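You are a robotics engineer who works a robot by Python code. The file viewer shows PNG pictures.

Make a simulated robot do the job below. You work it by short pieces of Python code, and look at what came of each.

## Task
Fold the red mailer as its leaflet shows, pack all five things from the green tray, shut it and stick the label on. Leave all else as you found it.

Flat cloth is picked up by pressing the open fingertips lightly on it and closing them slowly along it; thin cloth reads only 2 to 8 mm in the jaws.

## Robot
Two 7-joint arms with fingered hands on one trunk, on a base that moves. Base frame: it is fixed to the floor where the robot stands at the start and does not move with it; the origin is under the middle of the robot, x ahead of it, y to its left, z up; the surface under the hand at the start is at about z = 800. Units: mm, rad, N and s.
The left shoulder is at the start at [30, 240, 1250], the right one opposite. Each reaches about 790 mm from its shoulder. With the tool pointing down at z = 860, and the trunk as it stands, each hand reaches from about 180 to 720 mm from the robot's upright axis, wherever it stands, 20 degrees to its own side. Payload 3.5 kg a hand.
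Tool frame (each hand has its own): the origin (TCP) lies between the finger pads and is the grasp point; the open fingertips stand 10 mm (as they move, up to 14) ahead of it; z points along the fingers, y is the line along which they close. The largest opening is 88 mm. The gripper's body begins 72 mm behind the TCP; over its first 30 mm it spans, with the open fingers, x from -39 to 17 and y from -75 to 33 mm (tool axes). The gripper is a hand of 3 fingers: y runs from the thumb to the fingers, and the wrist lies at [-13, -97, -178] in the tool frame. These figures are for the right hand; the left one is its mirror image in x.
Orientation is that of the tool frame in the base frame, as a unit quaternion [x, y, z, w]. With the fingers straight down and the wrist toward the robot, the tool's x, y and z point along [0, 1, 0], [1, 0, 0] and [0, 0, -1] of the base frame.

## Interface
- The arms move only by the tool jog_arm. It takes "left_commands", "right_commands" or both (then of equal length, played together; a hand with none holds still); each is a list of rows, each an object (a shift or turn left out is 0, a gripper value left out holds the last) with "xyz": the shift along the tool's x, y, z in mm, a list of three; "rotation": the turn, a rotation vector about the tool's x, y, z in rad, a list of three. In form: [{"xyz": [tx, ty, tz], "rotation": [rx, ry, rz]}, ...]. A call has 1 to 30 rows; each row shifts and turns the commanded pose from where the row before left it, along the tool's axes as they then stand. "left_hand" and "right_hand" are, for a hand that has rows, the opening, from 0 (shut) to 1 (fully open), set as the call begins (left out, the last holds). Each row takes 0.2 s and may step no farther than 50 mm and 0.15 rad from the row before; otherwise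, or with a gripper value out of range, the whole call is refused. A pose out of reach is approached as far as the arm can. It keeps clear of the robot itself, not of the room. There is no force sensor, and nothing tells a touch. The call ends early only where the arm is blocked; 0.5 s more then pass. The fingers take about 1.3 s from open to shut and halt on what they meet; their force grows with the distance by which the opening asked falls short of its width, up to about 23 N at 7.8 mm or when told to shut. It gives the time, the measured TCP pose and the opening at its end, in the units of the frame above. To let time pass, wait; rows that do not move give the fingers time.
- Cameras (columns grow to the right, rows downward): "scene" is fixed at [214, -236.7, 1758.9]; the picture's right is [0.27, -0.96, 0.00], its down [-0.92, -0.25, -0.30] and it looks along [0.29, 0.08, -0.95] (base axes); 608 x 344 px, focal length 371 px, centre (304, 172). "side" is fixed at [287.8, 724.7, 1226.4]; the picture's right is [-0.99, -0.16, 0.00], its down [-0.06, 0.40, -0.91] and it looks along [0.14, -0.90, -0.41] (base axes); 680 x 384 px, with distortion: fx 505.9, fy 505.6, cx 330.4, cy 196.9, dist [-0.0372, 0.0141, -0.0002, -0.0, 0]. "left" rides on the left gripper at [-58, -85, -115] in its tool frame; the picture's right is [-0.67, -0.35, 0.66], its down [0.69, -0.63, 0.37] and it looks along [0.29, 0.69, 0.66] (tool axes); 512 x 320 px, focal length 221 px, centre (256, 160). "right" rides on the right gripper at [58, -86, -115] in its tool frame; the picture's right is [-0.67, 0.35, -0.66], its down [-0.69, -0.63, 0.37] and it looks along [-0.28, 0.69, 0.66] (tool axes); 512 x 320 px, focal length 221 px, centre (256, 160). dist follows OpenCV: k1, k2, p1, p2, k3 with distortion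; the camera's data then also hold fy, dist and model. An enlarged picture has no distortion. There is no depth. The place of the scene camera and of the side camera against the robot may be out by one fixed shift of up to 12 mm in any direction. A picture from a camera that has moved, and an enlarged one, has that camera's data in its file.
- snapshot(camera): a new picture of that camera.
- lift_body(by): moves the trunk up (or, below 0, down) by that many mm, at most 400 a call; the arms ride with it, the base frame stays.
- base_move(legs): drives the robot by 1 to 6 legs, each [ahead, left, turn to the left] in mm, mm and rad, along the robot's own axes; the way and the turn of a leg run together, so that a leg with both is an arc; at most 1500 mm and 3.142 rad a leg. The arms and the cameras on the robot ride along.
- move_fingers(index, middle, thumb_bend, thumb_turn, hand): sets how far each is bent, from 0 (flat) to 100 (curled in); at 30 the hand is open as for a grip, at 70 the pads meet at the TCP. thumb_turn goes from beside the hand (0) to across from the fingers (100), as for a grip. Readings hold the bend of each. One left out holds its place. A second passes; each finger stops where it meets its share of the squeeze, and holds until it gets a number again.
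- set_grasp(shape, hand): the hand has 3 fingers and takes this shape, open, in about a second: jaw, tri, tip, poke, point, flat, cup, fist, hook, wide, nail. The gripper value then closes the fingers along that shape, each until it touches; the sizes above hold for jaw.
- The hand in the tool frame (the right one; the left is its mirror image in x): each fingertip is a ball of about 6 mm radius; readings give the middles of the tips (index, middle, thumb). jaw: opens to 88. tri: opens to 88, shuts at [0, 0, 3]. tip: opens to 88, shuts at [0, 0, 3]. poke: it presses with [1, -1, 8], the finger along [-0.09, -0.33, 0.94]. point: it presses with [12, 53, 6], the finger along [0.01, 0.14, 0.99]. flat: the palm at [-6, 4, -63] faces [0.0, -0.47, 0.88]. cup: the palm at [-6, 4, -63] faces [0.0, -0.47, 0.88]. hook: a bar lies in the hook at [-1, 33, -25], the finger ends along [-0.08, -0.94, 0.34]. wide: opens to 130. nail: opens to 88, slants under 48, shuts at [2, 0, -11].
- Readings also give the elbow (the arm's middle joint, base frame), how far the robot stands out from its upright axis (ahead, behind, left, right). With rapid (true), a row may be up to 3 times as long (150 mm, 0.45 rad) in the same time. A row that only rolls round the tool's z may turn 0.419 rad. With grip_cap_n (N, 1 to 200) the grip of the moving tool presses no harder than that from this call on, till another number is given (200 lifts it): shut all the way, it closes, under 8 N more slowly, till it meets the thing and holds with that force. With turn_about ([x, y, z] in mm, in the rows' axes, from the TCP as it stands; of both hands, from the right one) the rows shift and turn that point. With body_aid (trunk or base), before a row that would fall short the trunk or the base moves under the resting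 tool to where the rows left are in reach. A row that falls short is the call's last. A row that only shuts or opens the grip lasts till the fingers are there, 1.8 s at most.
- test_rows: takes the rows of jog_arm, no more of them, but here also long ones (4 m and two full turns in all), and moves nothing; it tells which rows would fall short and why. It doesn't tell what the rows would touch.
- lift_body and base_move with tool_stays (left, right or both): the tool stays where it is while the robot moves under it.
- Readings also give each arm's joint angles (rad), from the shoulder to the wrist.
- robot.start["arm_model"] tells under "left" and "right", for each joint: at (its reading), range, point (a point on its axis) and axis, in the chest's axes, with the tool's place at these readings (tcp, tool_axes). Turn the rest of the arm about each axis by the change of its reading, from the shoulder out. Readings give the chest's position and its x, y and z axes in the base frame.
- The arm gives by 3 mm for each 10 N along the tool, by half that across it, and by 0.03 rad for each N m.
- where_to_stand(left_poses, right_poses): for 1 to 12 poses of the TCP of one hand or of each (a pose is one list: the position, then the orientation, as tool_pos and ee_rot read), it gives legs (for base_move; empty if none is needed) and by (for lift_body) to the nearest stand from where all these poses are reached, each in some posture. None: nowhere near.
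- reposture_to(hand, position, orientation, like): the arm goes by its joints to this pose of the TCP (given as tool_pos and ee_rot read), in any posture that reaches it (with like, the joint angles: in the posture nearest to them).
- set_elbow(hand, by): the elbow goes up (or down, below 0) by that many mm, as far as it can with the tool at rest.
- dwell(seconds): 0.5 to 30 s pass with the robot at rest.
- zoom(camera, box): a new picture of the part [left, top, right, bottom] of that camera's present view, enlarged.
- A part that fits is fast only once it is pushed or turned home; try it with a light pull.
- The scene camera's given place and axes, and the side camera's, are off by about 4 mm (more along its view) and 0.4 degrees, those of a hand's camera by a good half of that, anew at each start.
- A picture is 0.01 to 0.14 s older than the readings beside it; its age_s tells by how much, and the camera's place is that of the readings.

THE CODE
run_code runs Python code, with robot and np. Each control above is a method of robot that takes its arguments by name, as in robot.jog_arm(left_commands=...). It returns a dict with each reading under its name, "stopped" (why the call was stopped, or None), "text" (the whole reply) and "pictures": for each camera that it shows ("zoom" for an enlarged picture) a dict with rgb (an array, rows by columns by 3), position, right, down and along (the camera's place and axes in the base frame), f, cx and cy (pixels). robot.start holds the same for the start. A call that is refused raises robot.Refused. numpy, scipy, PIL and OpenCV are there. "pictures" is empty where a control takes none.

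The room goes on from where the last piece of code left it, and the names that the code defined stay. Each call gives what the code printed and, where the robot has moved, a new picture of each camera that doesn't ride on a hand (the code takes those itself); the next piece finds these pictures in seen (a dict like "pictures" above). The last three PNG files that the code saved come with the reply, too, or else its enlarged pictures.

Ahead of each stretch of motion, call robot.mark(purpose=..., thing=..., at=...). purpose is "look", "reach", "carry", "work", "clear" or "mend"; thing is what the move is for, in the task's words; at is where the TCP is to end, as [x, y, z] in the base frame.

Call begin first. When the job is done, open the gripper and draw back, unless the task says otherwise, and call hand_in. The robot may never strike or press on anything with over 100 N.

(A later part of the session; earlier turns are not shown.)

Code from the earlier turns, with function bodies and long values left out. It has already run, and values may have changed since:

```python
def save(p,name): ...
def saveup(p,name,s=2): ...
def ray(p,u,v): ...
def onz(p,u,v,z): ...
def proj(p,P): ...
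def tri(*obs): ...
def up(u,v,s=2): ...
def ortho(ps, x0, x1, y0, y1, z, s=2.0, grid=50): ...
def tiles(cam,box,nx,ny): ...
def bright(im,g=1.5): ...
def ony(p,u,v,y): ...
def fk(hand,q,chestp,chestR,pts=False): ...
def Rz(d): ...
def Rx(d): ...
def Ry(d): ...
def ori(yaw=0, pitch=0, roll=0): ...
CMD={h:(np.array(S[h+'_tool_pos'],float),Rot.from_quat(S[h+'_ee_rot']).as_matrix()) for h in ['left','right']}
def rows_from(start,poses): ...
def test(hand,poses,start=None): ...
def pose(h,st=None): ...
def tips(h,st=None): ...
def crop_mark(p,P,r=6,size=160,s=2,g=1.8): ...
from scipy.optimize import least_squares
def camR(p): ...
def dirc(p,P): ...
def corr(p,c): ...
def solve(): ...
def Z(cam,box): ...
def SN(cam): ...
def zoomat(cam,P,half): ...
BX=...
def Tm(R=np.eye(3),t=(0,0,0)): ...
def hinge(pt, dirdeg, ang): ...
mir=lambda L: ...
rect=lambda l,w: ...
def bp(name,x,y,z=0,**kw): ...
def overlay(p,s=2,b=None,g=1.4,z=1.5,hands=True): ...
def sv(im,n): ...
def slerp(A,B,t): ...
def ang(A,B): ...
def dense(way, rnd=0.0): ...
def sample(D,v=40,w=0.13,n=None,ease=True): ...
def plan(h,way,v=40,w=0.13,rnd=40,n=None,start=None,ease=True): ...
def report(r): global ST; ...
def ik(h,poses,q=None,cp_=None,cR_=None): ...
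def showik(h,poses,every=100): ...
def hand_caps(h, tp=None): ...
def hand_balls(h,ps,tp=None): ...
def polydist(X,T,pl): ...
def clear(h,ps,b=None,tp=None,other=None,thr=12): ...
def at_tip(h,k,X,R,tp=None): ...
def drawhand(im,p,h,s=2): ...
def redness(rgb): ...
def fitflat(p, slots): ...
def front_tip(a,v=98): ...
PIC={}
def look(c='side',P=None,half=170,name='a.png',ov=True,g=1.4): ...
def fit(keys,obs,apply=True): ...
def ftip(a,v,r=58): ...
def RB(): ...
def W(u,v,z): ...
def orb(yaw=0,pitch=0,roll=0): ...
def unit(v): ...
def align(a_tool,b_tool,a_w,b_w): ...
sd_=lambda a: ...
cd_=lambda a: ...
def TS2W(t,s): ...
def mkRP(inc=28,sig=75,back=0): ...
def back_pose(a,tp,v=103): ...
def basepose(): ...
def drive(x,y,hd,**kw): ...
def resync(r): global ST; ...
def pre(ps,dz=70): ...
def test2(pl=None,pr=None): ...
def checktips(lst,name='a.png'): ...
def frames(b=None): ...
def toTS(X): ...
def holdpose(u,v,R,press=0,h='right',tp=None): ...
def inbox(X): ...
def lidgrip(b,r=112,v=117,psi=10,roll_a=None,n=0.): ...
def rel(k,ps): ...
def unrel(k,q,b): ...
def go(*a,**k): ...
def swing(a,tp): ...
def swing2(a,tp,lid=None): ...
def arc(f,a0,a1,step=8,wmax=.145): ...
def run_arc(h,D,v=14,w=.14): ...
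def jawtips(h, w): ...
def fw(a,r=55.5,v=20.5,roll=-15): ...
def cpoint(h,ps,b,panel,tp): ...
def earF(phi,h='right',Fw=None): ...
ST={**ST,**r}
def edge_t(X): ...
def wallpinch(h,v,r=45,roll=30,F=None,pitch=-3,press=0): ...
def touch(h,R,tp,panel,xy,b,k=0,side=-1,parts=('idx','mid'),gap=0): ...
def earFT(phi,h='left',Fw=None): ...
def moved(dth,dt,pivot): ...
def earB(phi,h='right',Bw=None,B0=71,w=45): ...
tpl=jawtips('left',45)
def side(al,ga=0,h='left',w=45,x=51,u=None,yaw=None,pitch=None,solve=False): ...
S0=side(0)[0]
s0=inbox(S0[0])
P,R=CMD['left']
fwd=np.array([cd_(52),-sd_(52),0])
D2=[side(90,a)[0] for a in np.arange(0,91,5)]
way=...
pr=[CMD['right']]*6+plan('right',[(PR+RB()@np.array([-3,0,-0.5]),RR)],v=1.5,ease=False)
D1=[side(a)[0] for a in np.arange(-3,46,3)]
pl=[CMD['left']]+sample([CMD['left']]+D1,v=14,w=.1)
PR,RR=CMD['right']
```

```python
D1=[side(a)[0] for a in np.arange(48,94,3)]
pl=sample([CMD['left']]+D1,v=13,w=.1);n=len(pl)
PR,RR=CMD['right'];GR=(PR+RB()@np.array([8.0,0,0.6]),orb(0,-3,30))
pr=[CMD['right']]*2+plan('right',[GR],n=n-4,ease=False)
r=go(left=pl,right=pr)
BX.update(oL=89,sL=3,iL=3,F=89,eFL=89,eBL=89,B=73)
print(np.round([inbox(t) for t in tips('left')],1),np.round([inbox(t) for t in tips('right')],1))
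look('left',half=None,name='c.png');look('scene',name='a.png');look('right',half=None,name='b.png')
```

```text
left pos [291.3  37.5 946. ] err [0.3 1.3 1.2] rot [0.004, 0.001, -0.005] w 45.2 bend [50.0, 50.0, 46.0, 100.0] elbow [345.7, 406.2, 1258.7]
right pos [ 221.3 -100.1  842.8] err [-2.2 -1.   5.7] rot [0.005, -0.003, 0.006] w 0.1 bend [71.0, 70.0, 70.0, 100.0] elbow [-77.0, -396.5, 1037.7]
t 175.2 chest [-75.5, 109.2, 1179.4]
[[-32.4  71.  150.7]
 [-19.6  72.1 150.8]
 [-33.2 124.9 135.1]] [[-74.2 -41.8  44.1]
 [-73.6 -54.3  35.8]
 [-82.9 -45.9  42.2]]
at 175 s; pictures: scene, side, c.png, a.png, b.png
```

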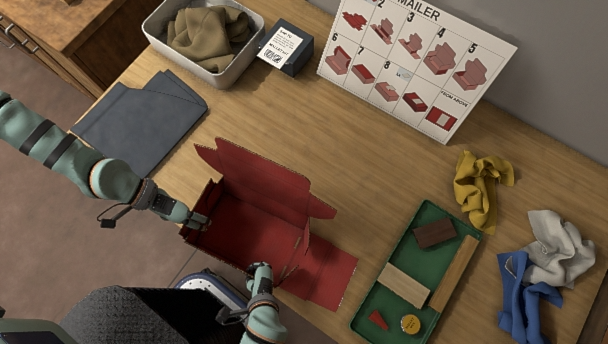

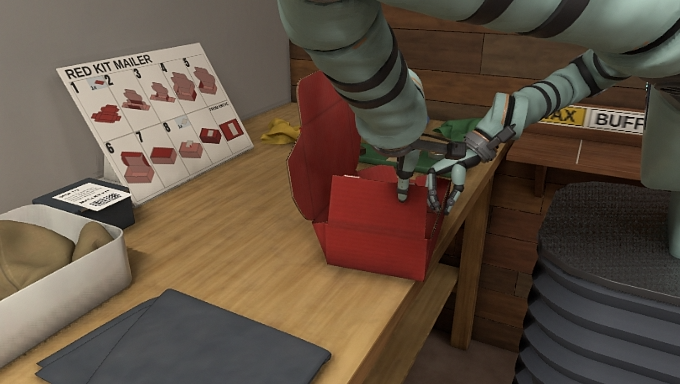

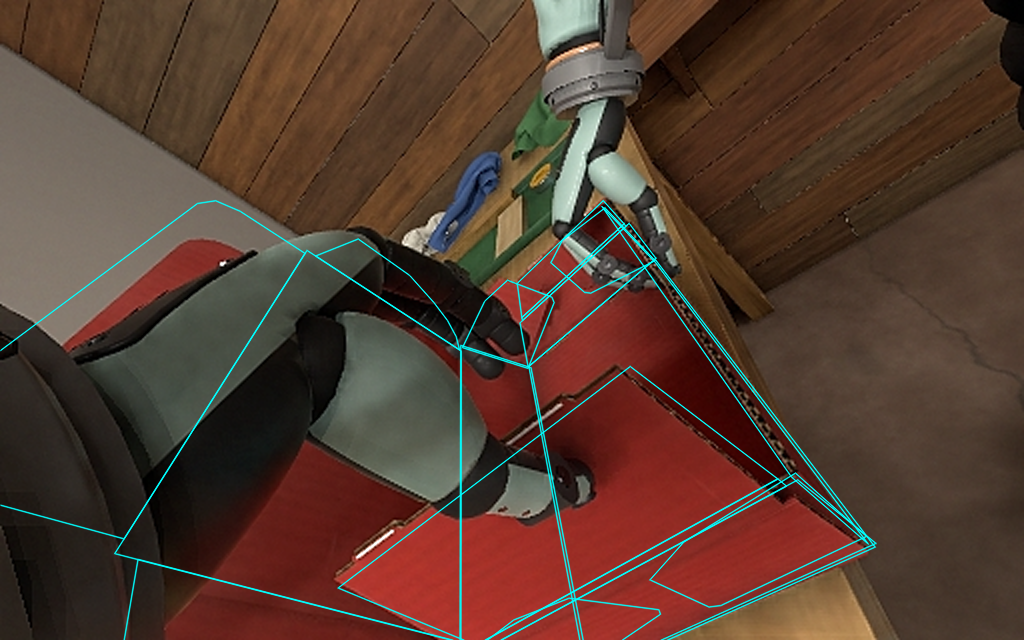

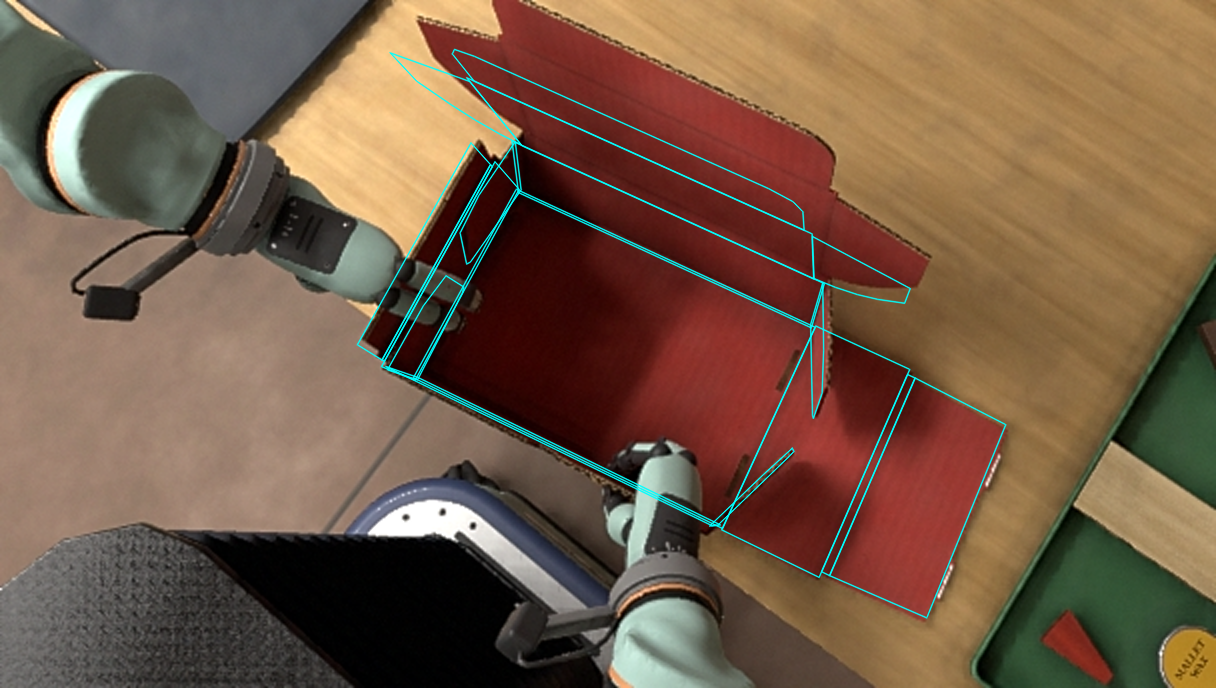

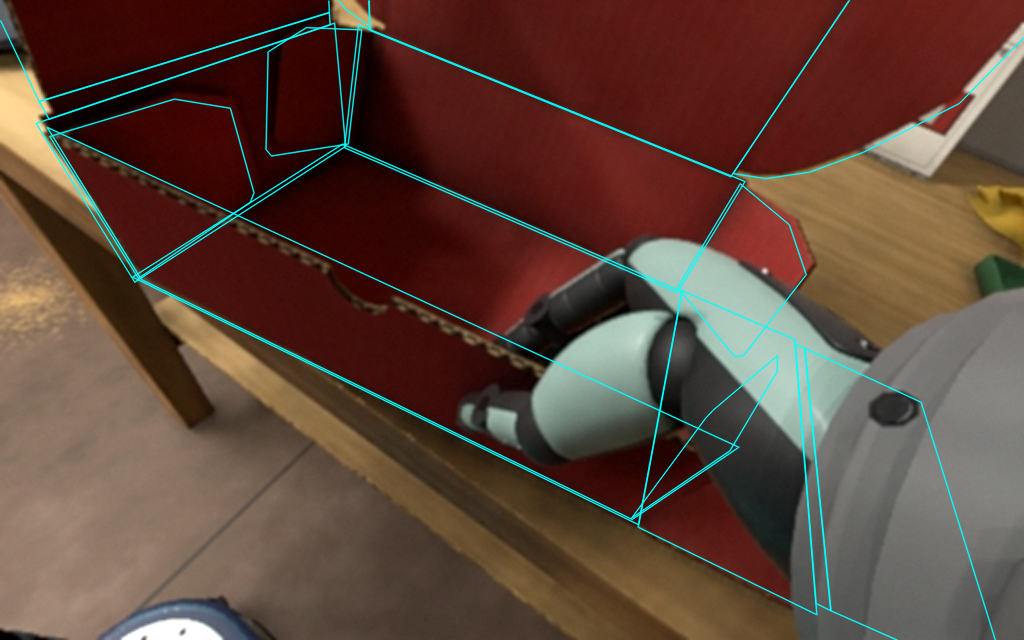

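```python
fit(['B','lid'],[('a','B',(73,120.3),(521,131)),('a','flL',(63,-120),(418,18)),('a','flR',(63,120),(929,259)),('a','tuck',(0,-107.5),(833,188)),('b','eBR',(72,54),(815,262))])
look('side',P=W(0,120,70),half=90,name='a.png',g=1.8)
look('scene',P=W(0,120,70),half=60,name='b.png',g=2.4)
p=zoomat('right',W(0,120,70),120);PIC['c']=p;sv(overlay(p,g=2.6),'c.png')
```

```text
{'B': 66.0, 'lid': 16.6} res mm [2.  3.5 5.7 4.6 3.8]
at 175 s; pictures: a.png, b.png, c.png
```

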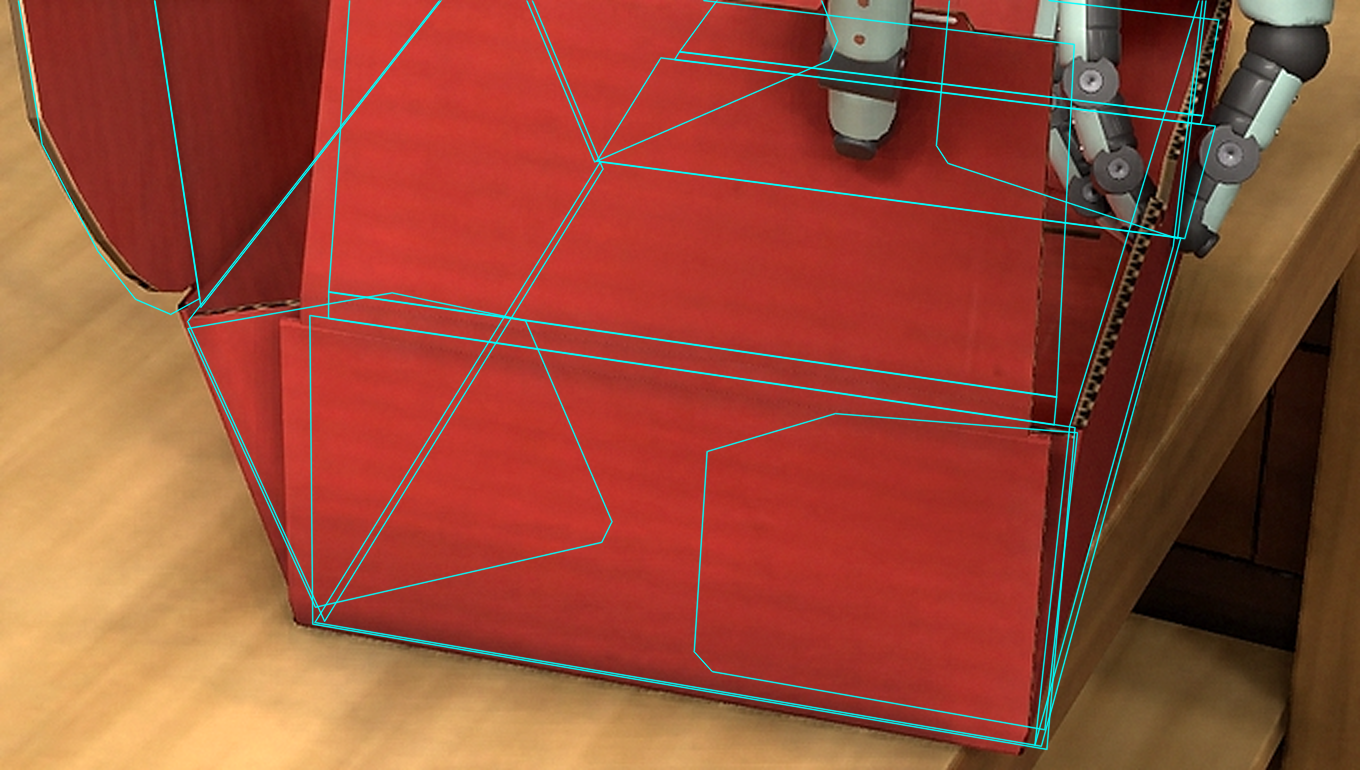

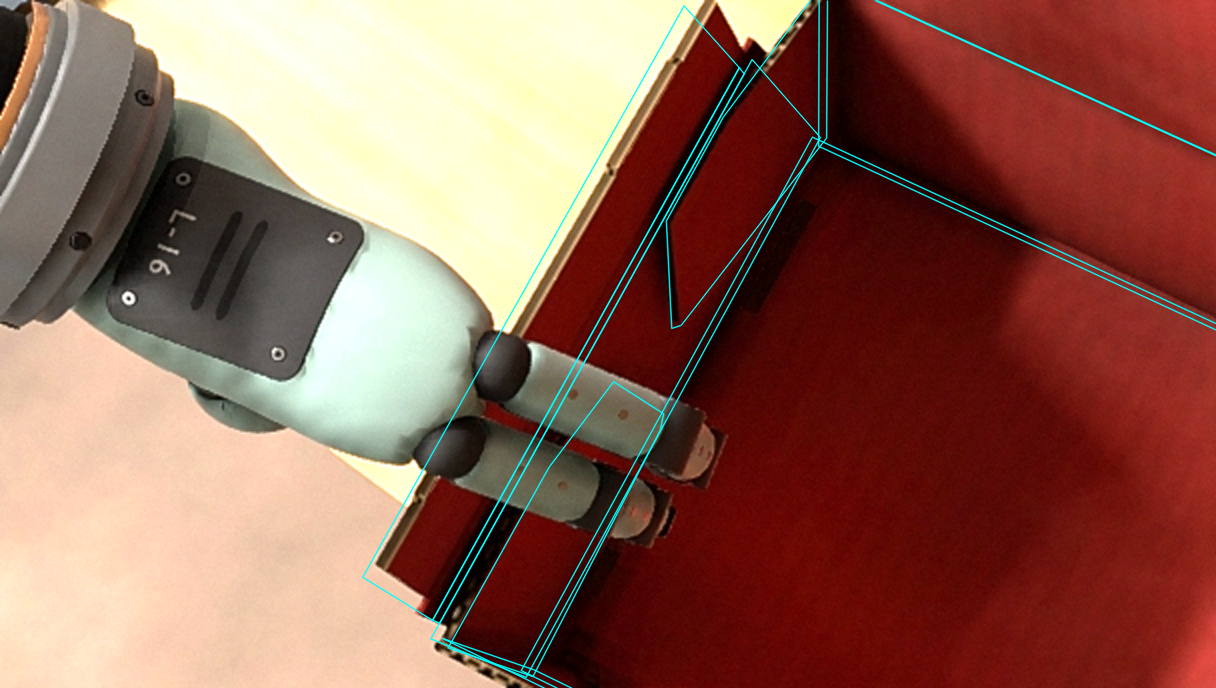

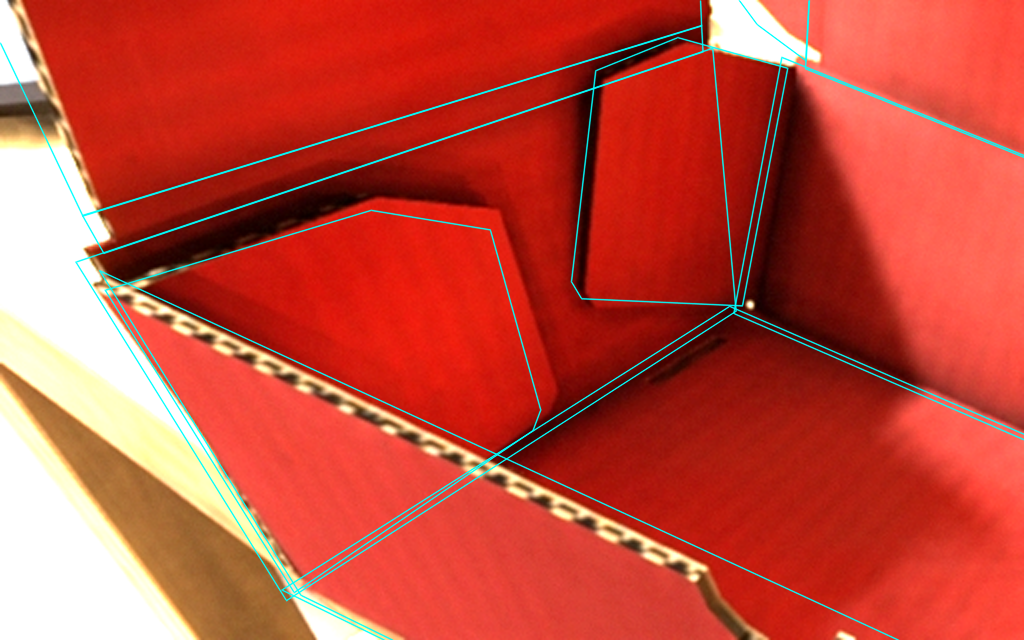

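```python
look('scene',name='d.png');look('left',half=None,name='e.png')
def fit(keys,obs,apply=True):
    def res(x):
        T=frames({**BX,**dict(zip(keys,x))});r=[]
        for p,k,q,uv in obs:
            p=PIC[p] if isinstance(p,str) else p
            q=list(q)+([1.5] if len(q)==2 else [])
            X=(T[k]@np.r_[q,1])[:3];d=(X-p['position'])@p['along']
            r+=list((proj(p,X)[0]-np.array(up(*uv)))*d/p['f'])
        return np.array(r)
    s=least_squares(res,[BX[k] for k in keys],x_scale=[0.005 if k=='th' else 1 for k in keys],loss='soft_l1')
    print({k:round(float(v),4 if k=='th' else 1) for k,v in zip(keys,s.x)},'res mm',np.round(np.linalg.norm(s.fun.reshape(-1,2),axis=1),1))
    if apply: BX.update(zip(keys,map(float,s.x)))
fit(['x','y','th'],[('a','base',(77.5,124.2,-1.5),(296,623)),('a','base',(-77.5,124.2,-1.5),(1024,753)),('c','base',(40.7,117),(689,360)),('d','iR',(71,70.5),(1006,425)),('d','iR',(71,-70.5),(926,618))])
fit(['oL','F','B'],[('a','oL',(74,-77.5,-1.5),(281,319)),('a','oL',(74,77.5,-1.5),(1049,436)),('a','F',(73,-120.3,0),(1082,424)),('c','F',(73,-120.3,0),(103,284)),('a','B',(73,120.3,0),(181,305)),('c','oL',(74,77.5,0),(89,248))])
BX['sL']=BX['iL']=6
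fit(['iL'],[('b','iL',(71,70.5,0),(379,568)),('b','iL',(71,-70.5,0),(713,3))])
print(np.round([inbox(t) for t in tips('left')],1),np.round([inbox(t) for t in tips('right')],1))
look('side',P=W(0,120,70),half=90,name='a.png',g=1.8)
p=zoomat('right',W(0,120,70),120);PIC['c']=p;sv(overlay(p,g=2.6),'c.png')
look('scene',name='d.png')
```

```text
{'x': 308.6, 'y': -66.7, 'th': -0.1734} res mm [1.2 0.9 1.1 1.7 0.9]
{'oL': 87.1, 'F': 85.7, 'B': 68.7} res mm [0.9 0.1 0.9 1.8 1.2 0.4]
{'iL': 6.8} res mm [1.4 0.9]
[[-36.   72.3 150.7]
 [-23.1  73.5 150.8]
 [-37.3 126.2 135.1]] [[-76.5 -41.   44.1]
 [-75.7 -53.5  35.8]
 [-85.2 -45.2  42.2]]
at 175 s; pictures: a.png, c.png, d.png
```

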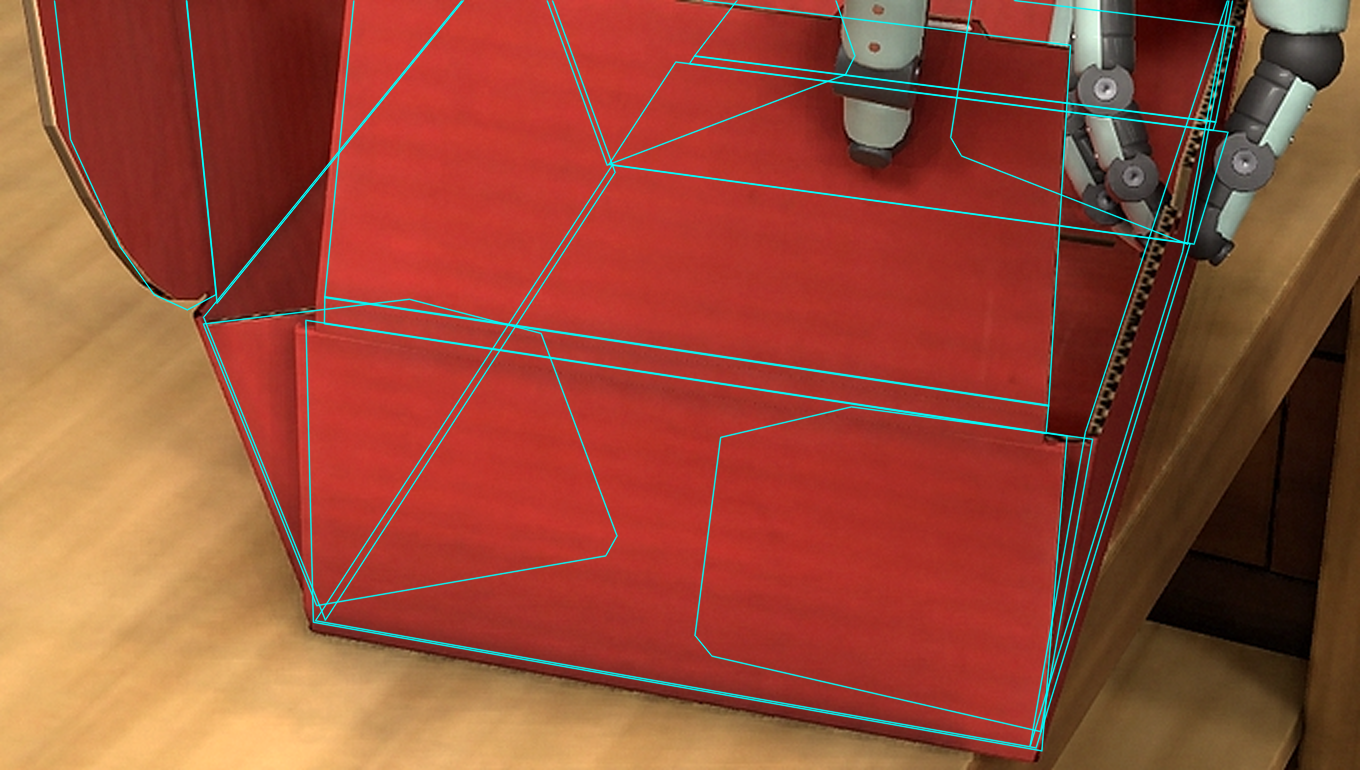

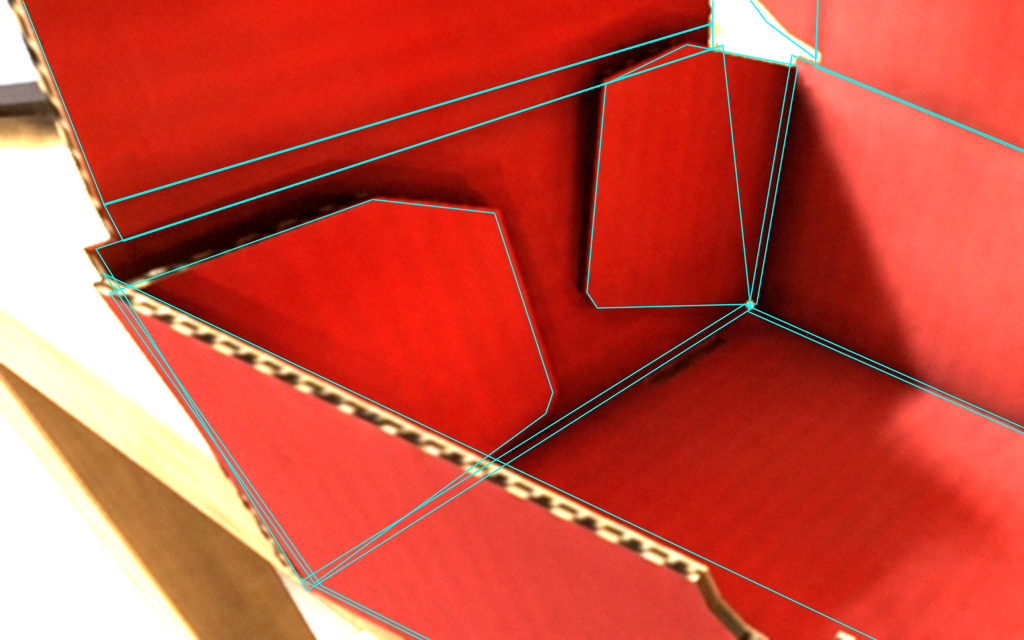

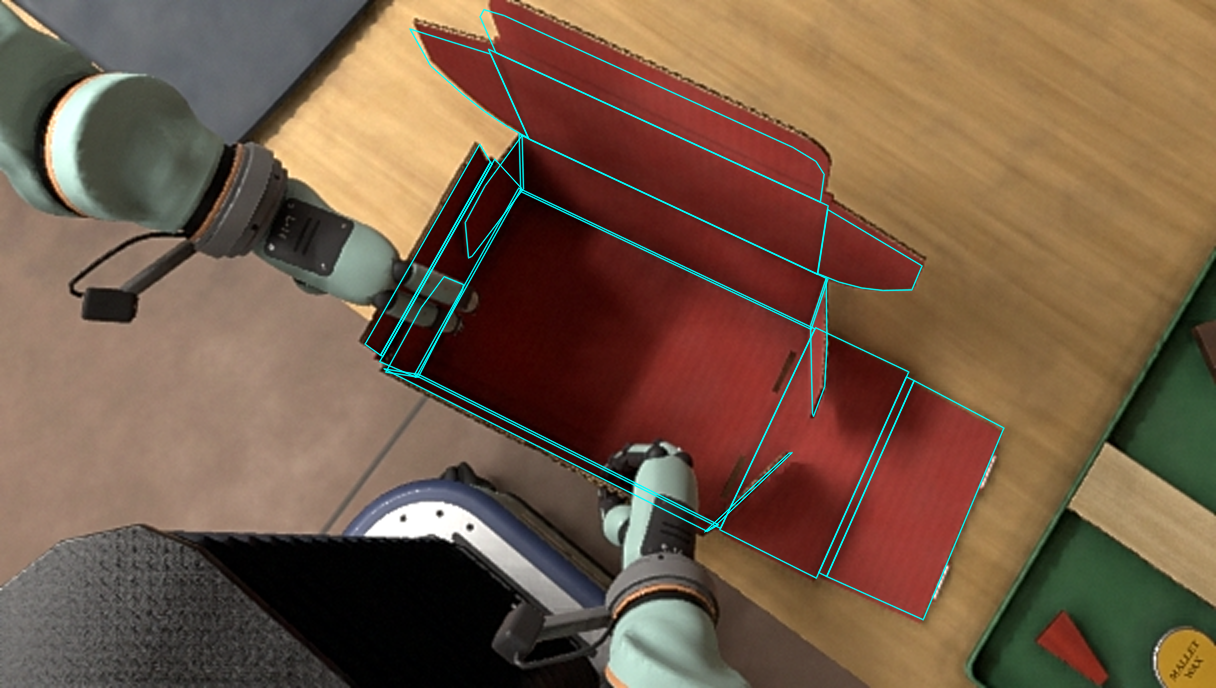

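```python
robot.mark(purpose='work',thing='left inner wall of the red mailer (roll it over)',at=[float(x) for x in W(-32,75,115)])
PR,RR=CMD['right'];PL,RL=CMD['left']
r=go(left=plan('left',[(PL+RB()@np.array([3,1.5,-12]),RL)],n=3,ease=False),right=plan('right',[(PR+RB()@np.array([3.3,0,0]),RR)],n=2,ease=False),quiet=True)
r=robot.move_fingers(index=36,middle=36,thumb_bend=70,hand='left');report(r)
print(ST['left_fingertips'],np.round([inbox(t) for t in tips('left')],1),np.round([inbox(t) for t in tips('right')],1))
BX.update(F=89.5,oL=90,sL=16,iL=16)
look('side',P=W(0,120,70),half=110,name='a.png',g=1.8)
p=zoomat('right',W(0,120,70),120);PIC['c']=p;sv(overlay(p,g=2.6),'c.png')
look('scene',name='d.png')
```

```text
left pos [294.3  37.  933.6] err [ 0.1 -0.2  0.8] rot [0.004, 0.001, -0.005] w 46.0 bend [37.0, 36.0, 61.0, 100.0] elbow [343.5, 406.8, 1245.5]
right pos [ 225.7 -100.3  843. ] err [-1.1 -0.6  5.9] rot [0.004, 0.001, 0.007] w 0.1 bend [71.0, 70.0, 70.0, 100.0] elbow [-74.3, -395.6, 1037.8]
t 177.3 chest [-75.2, 109.3, 1179.4]
[[-5.5, 42.8, 2.9], [8.5, 43.2, 3.3], [-1.8, -17.8, 2.6]] [[-32.8  57.3 142.2]
 [-18.8  58.3 141.9]
 [-35.6 115.8 126.4]] [[-71.9 -41.6  42.3]
 [-71.4 -52.9  36. ]
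 [-80.8 -45.7  42.6]]
at 177 s; pictures: scene, side, a.png, c.png, d.png
```

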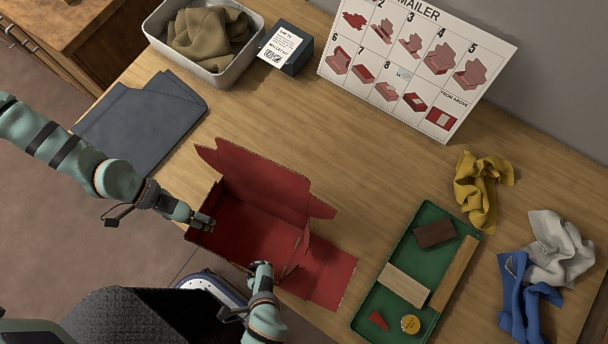

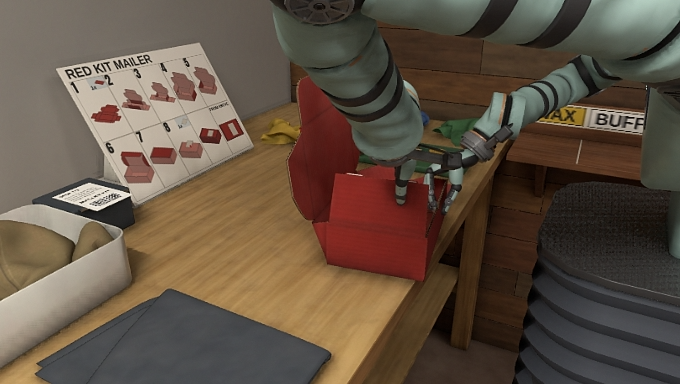

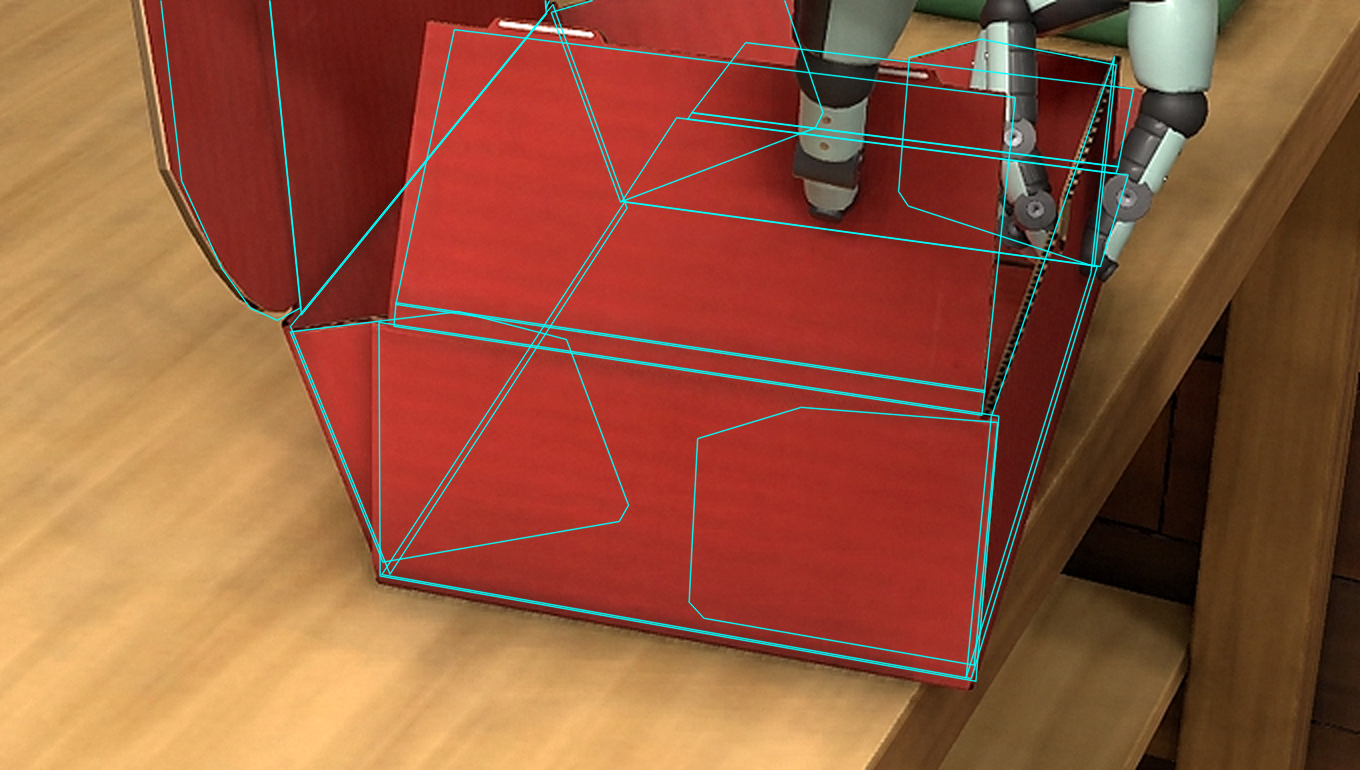

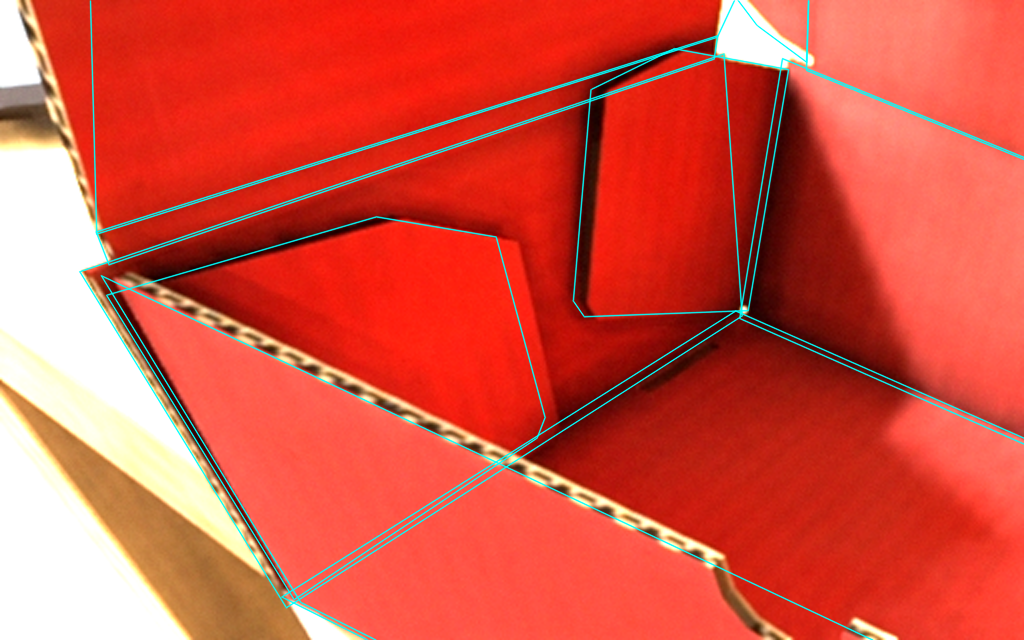

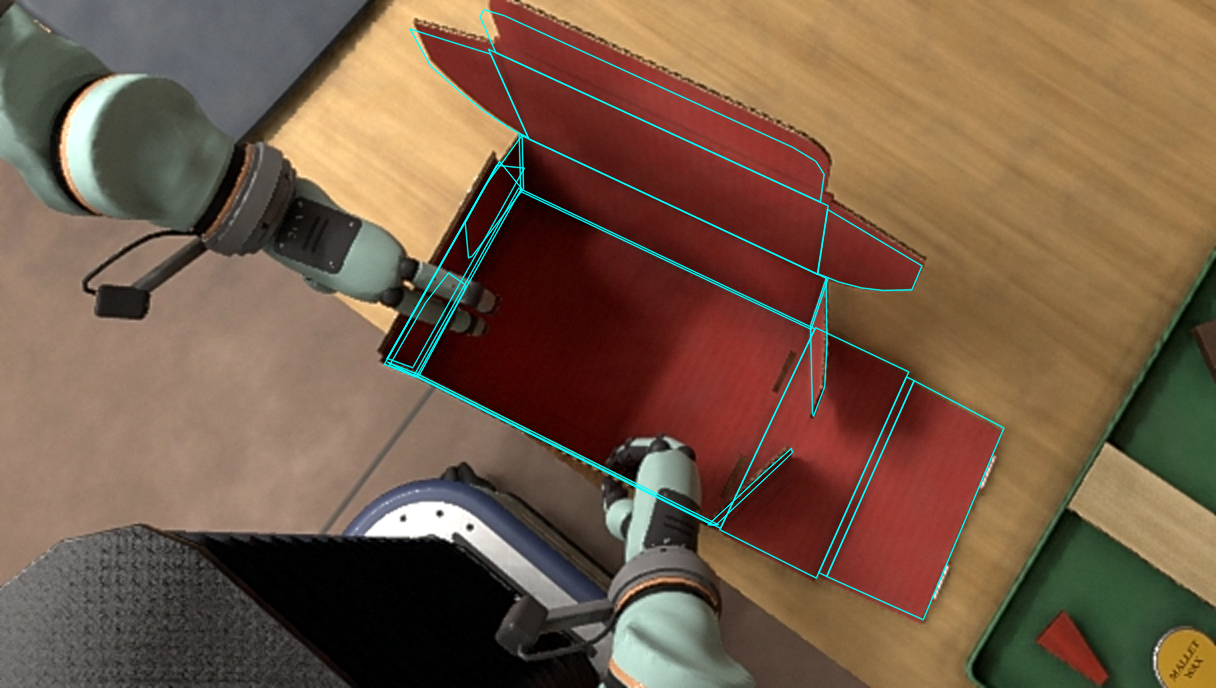

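```python
r=robot.dwell(seconds=0.5);report(r)
print(ST['left_fingertips'],np.round([inbox(t) for t in tips('left')],1))
look('side',P=W(0,120,70),half=110,name='a.png',g=1.8)
look('left',half=None,name='c.png')
```

```text
left pos [294.3  37.  933.6] err [ 0.1 -0.2  0.8] rot [0.004, 0.001, -0.005] w 46.4 bend [36.0, 36.0, 61.0, 100.0] elbow [343.5, 406.8, 1245.5]
right pos [ 225.7 -100.3  843. ] err [-1.1 -0.6  5.9] rot [0.004, 0.001, 0.007] w 0.1 bend [71.0, 70.0, 70.0, 100.0] elbow [-74.3, -395.6, 1037.8]
t 177.8 chest [-75.2, 109.3, 1179.4]
[[-5.5, 42.8, 2.9], [8.5, 43.2, 3.3], [-1.8, -17.8, 2.6]] [[-32.8  57.3 142.2]
 [-18.8  58.3 141.9]
 [-35.6 115.8 126.4]]
at 178 s; pictures: scene, side, a.png, c.png
```

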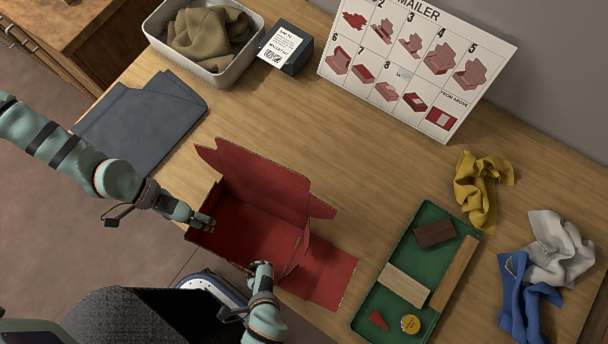

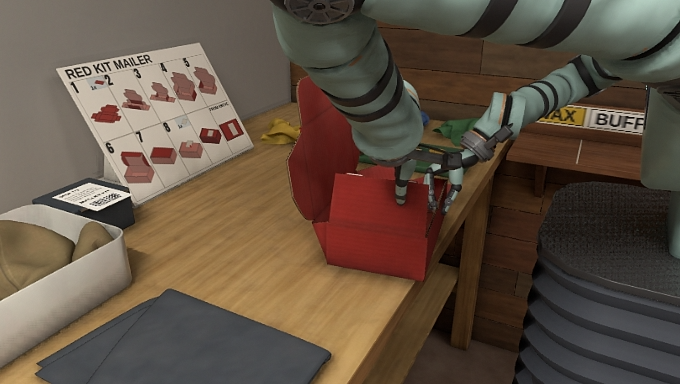

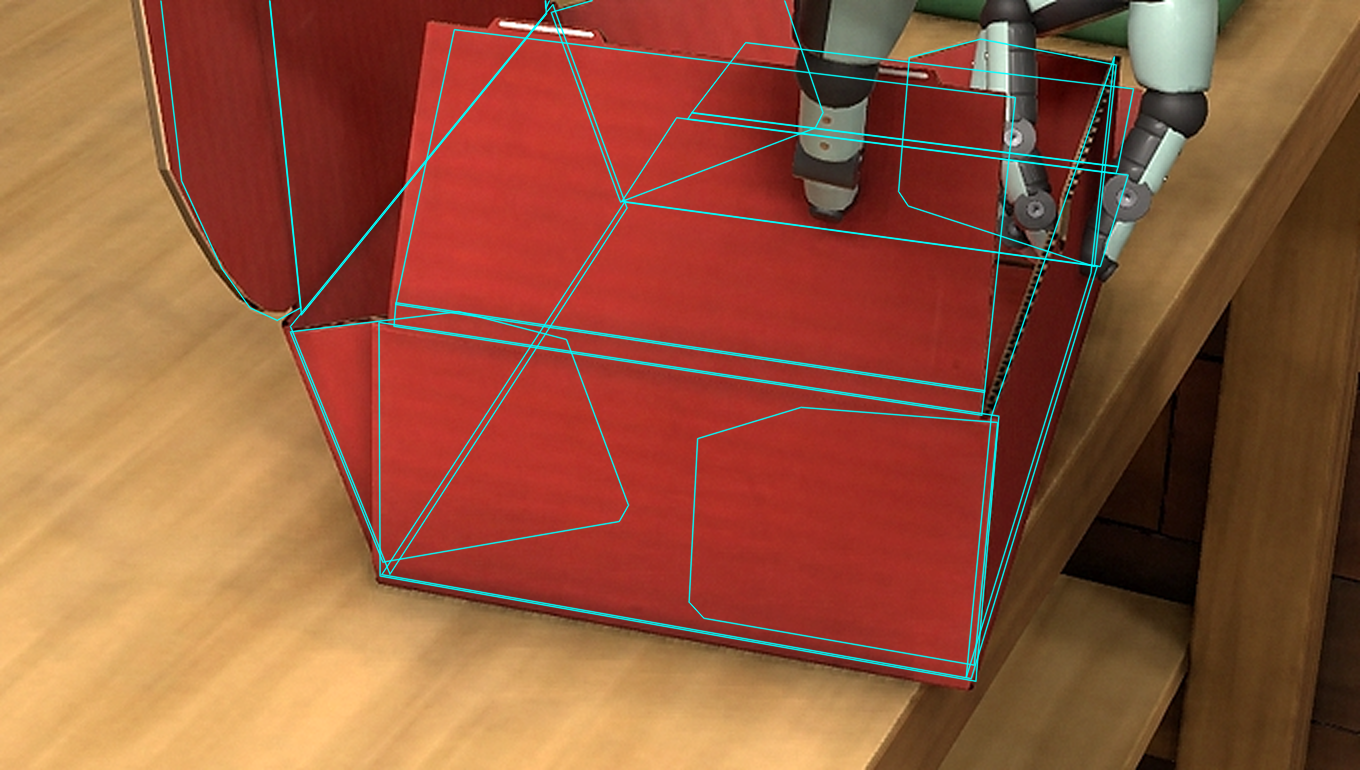

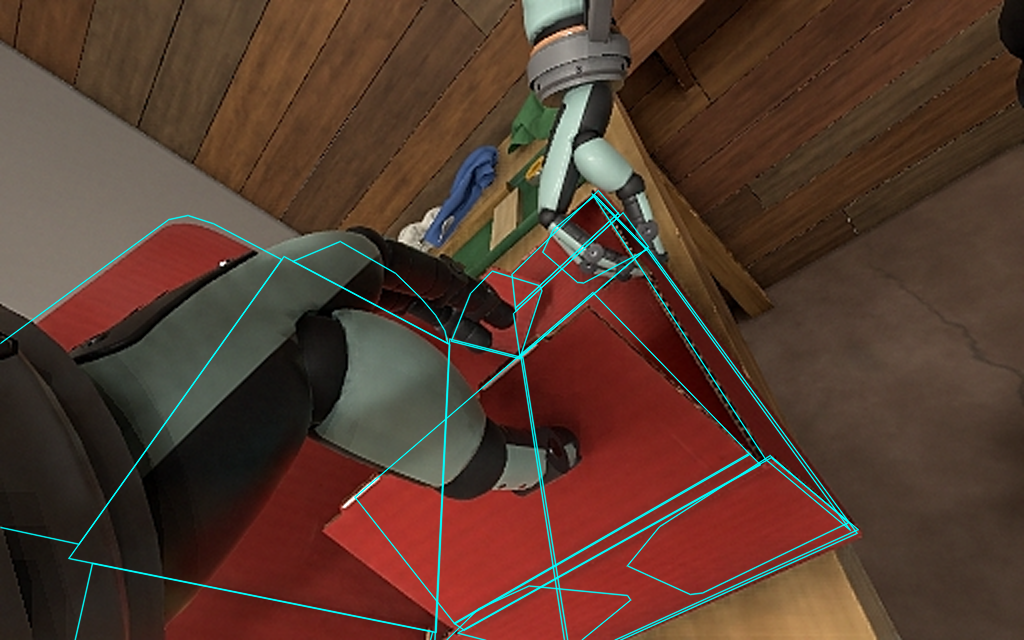

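```python
def roll(ga,x,tp,h='left',k=2,u=-35,yaw=84,pitch=14,al=90,split=.5):
    g=1 if h=='right' else -1;S='R' if h=='right' else 'L'
    R=orb(g*yaw,pitch,0);b={'o'+S:al,'s'+S:ga*split,'i'+S:ga*(1-split)}
    ref=np.array(tp[k]) if np.isscalar(k) else np.mean([tp[i] for i in k],0)
    return (bp('i'+S,x,g*u,-7.7,**b)-R@ref,R),b
tp=np.array(ST['left_fingertips'])
T=frames({**BX,'sL':10,'iL':10})['iL'];print((tips('left')[2]-T[:3,3])@T[:3,:3])
D=[roll(g,np.interp(g,[22,42,64],[43,38.5,38]),tp,pitch=np.interp(g,[22,64],[16,13]))[0] for g in np.arange(24,65,4)]
pl=sample([CMD['left']]+D,v=7,w=.1)
PR,RR=CMD['right']
r=go(left=pl,right=[(PR+RB()@np.array([-1.3,0,0]),RR)])
print(ST['left_fingertips'],np.round([inbox(t) for t in tips('left')],1),np.round([inbox(t) for t in tips('right')],1))
BX.update(sL=31,iL=31)
look('side',P=W(0,120,70),half=110,name='a.png',g=1.8)
p=zoomat('right',W(0,120,70),120);PIC['c']=p;sv(overlay(p,g=2.6),'c.png')
look('scene',name='d.png')
```

```text
[44.2 35.6 -9.9]
left pos [290.   10.2 912.7] err [-0.   0.2  2. ] rot [0.0, 0.004, -0.006] w 45.8 bend [36.0, 36.0, 48.0, 100.0] elbow [360.4, 364.3, 1243.5]
right pos [ 224.4 -100.5  841.8] err [-1.1 -1.   4.7] rot [0.003, -0.003, 0.009] w 0.4 bend [71.0, 70.0, 70.0, 100.0] elbow [-75.9, -397.0, 1034.0]
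t 179.6 chest [-74.2, 109.7, 1177.6]
[[-5.5, 42.8, 2.9], [8.5, 43.2, 3.3], [-1.2, -17.6, 3.0]] [[-32.8  29.8 119.5]
 [-18.9  30.7 119.2]
 [-34.4  88.8 105.8]] [[-72.3 -42.2  41.4]
 [-72.6 -53.3  34.9]
 [-82.  -46.2  41.4]]
at 180 s; pictures: scene, side, a.png, c.png, d.png
```

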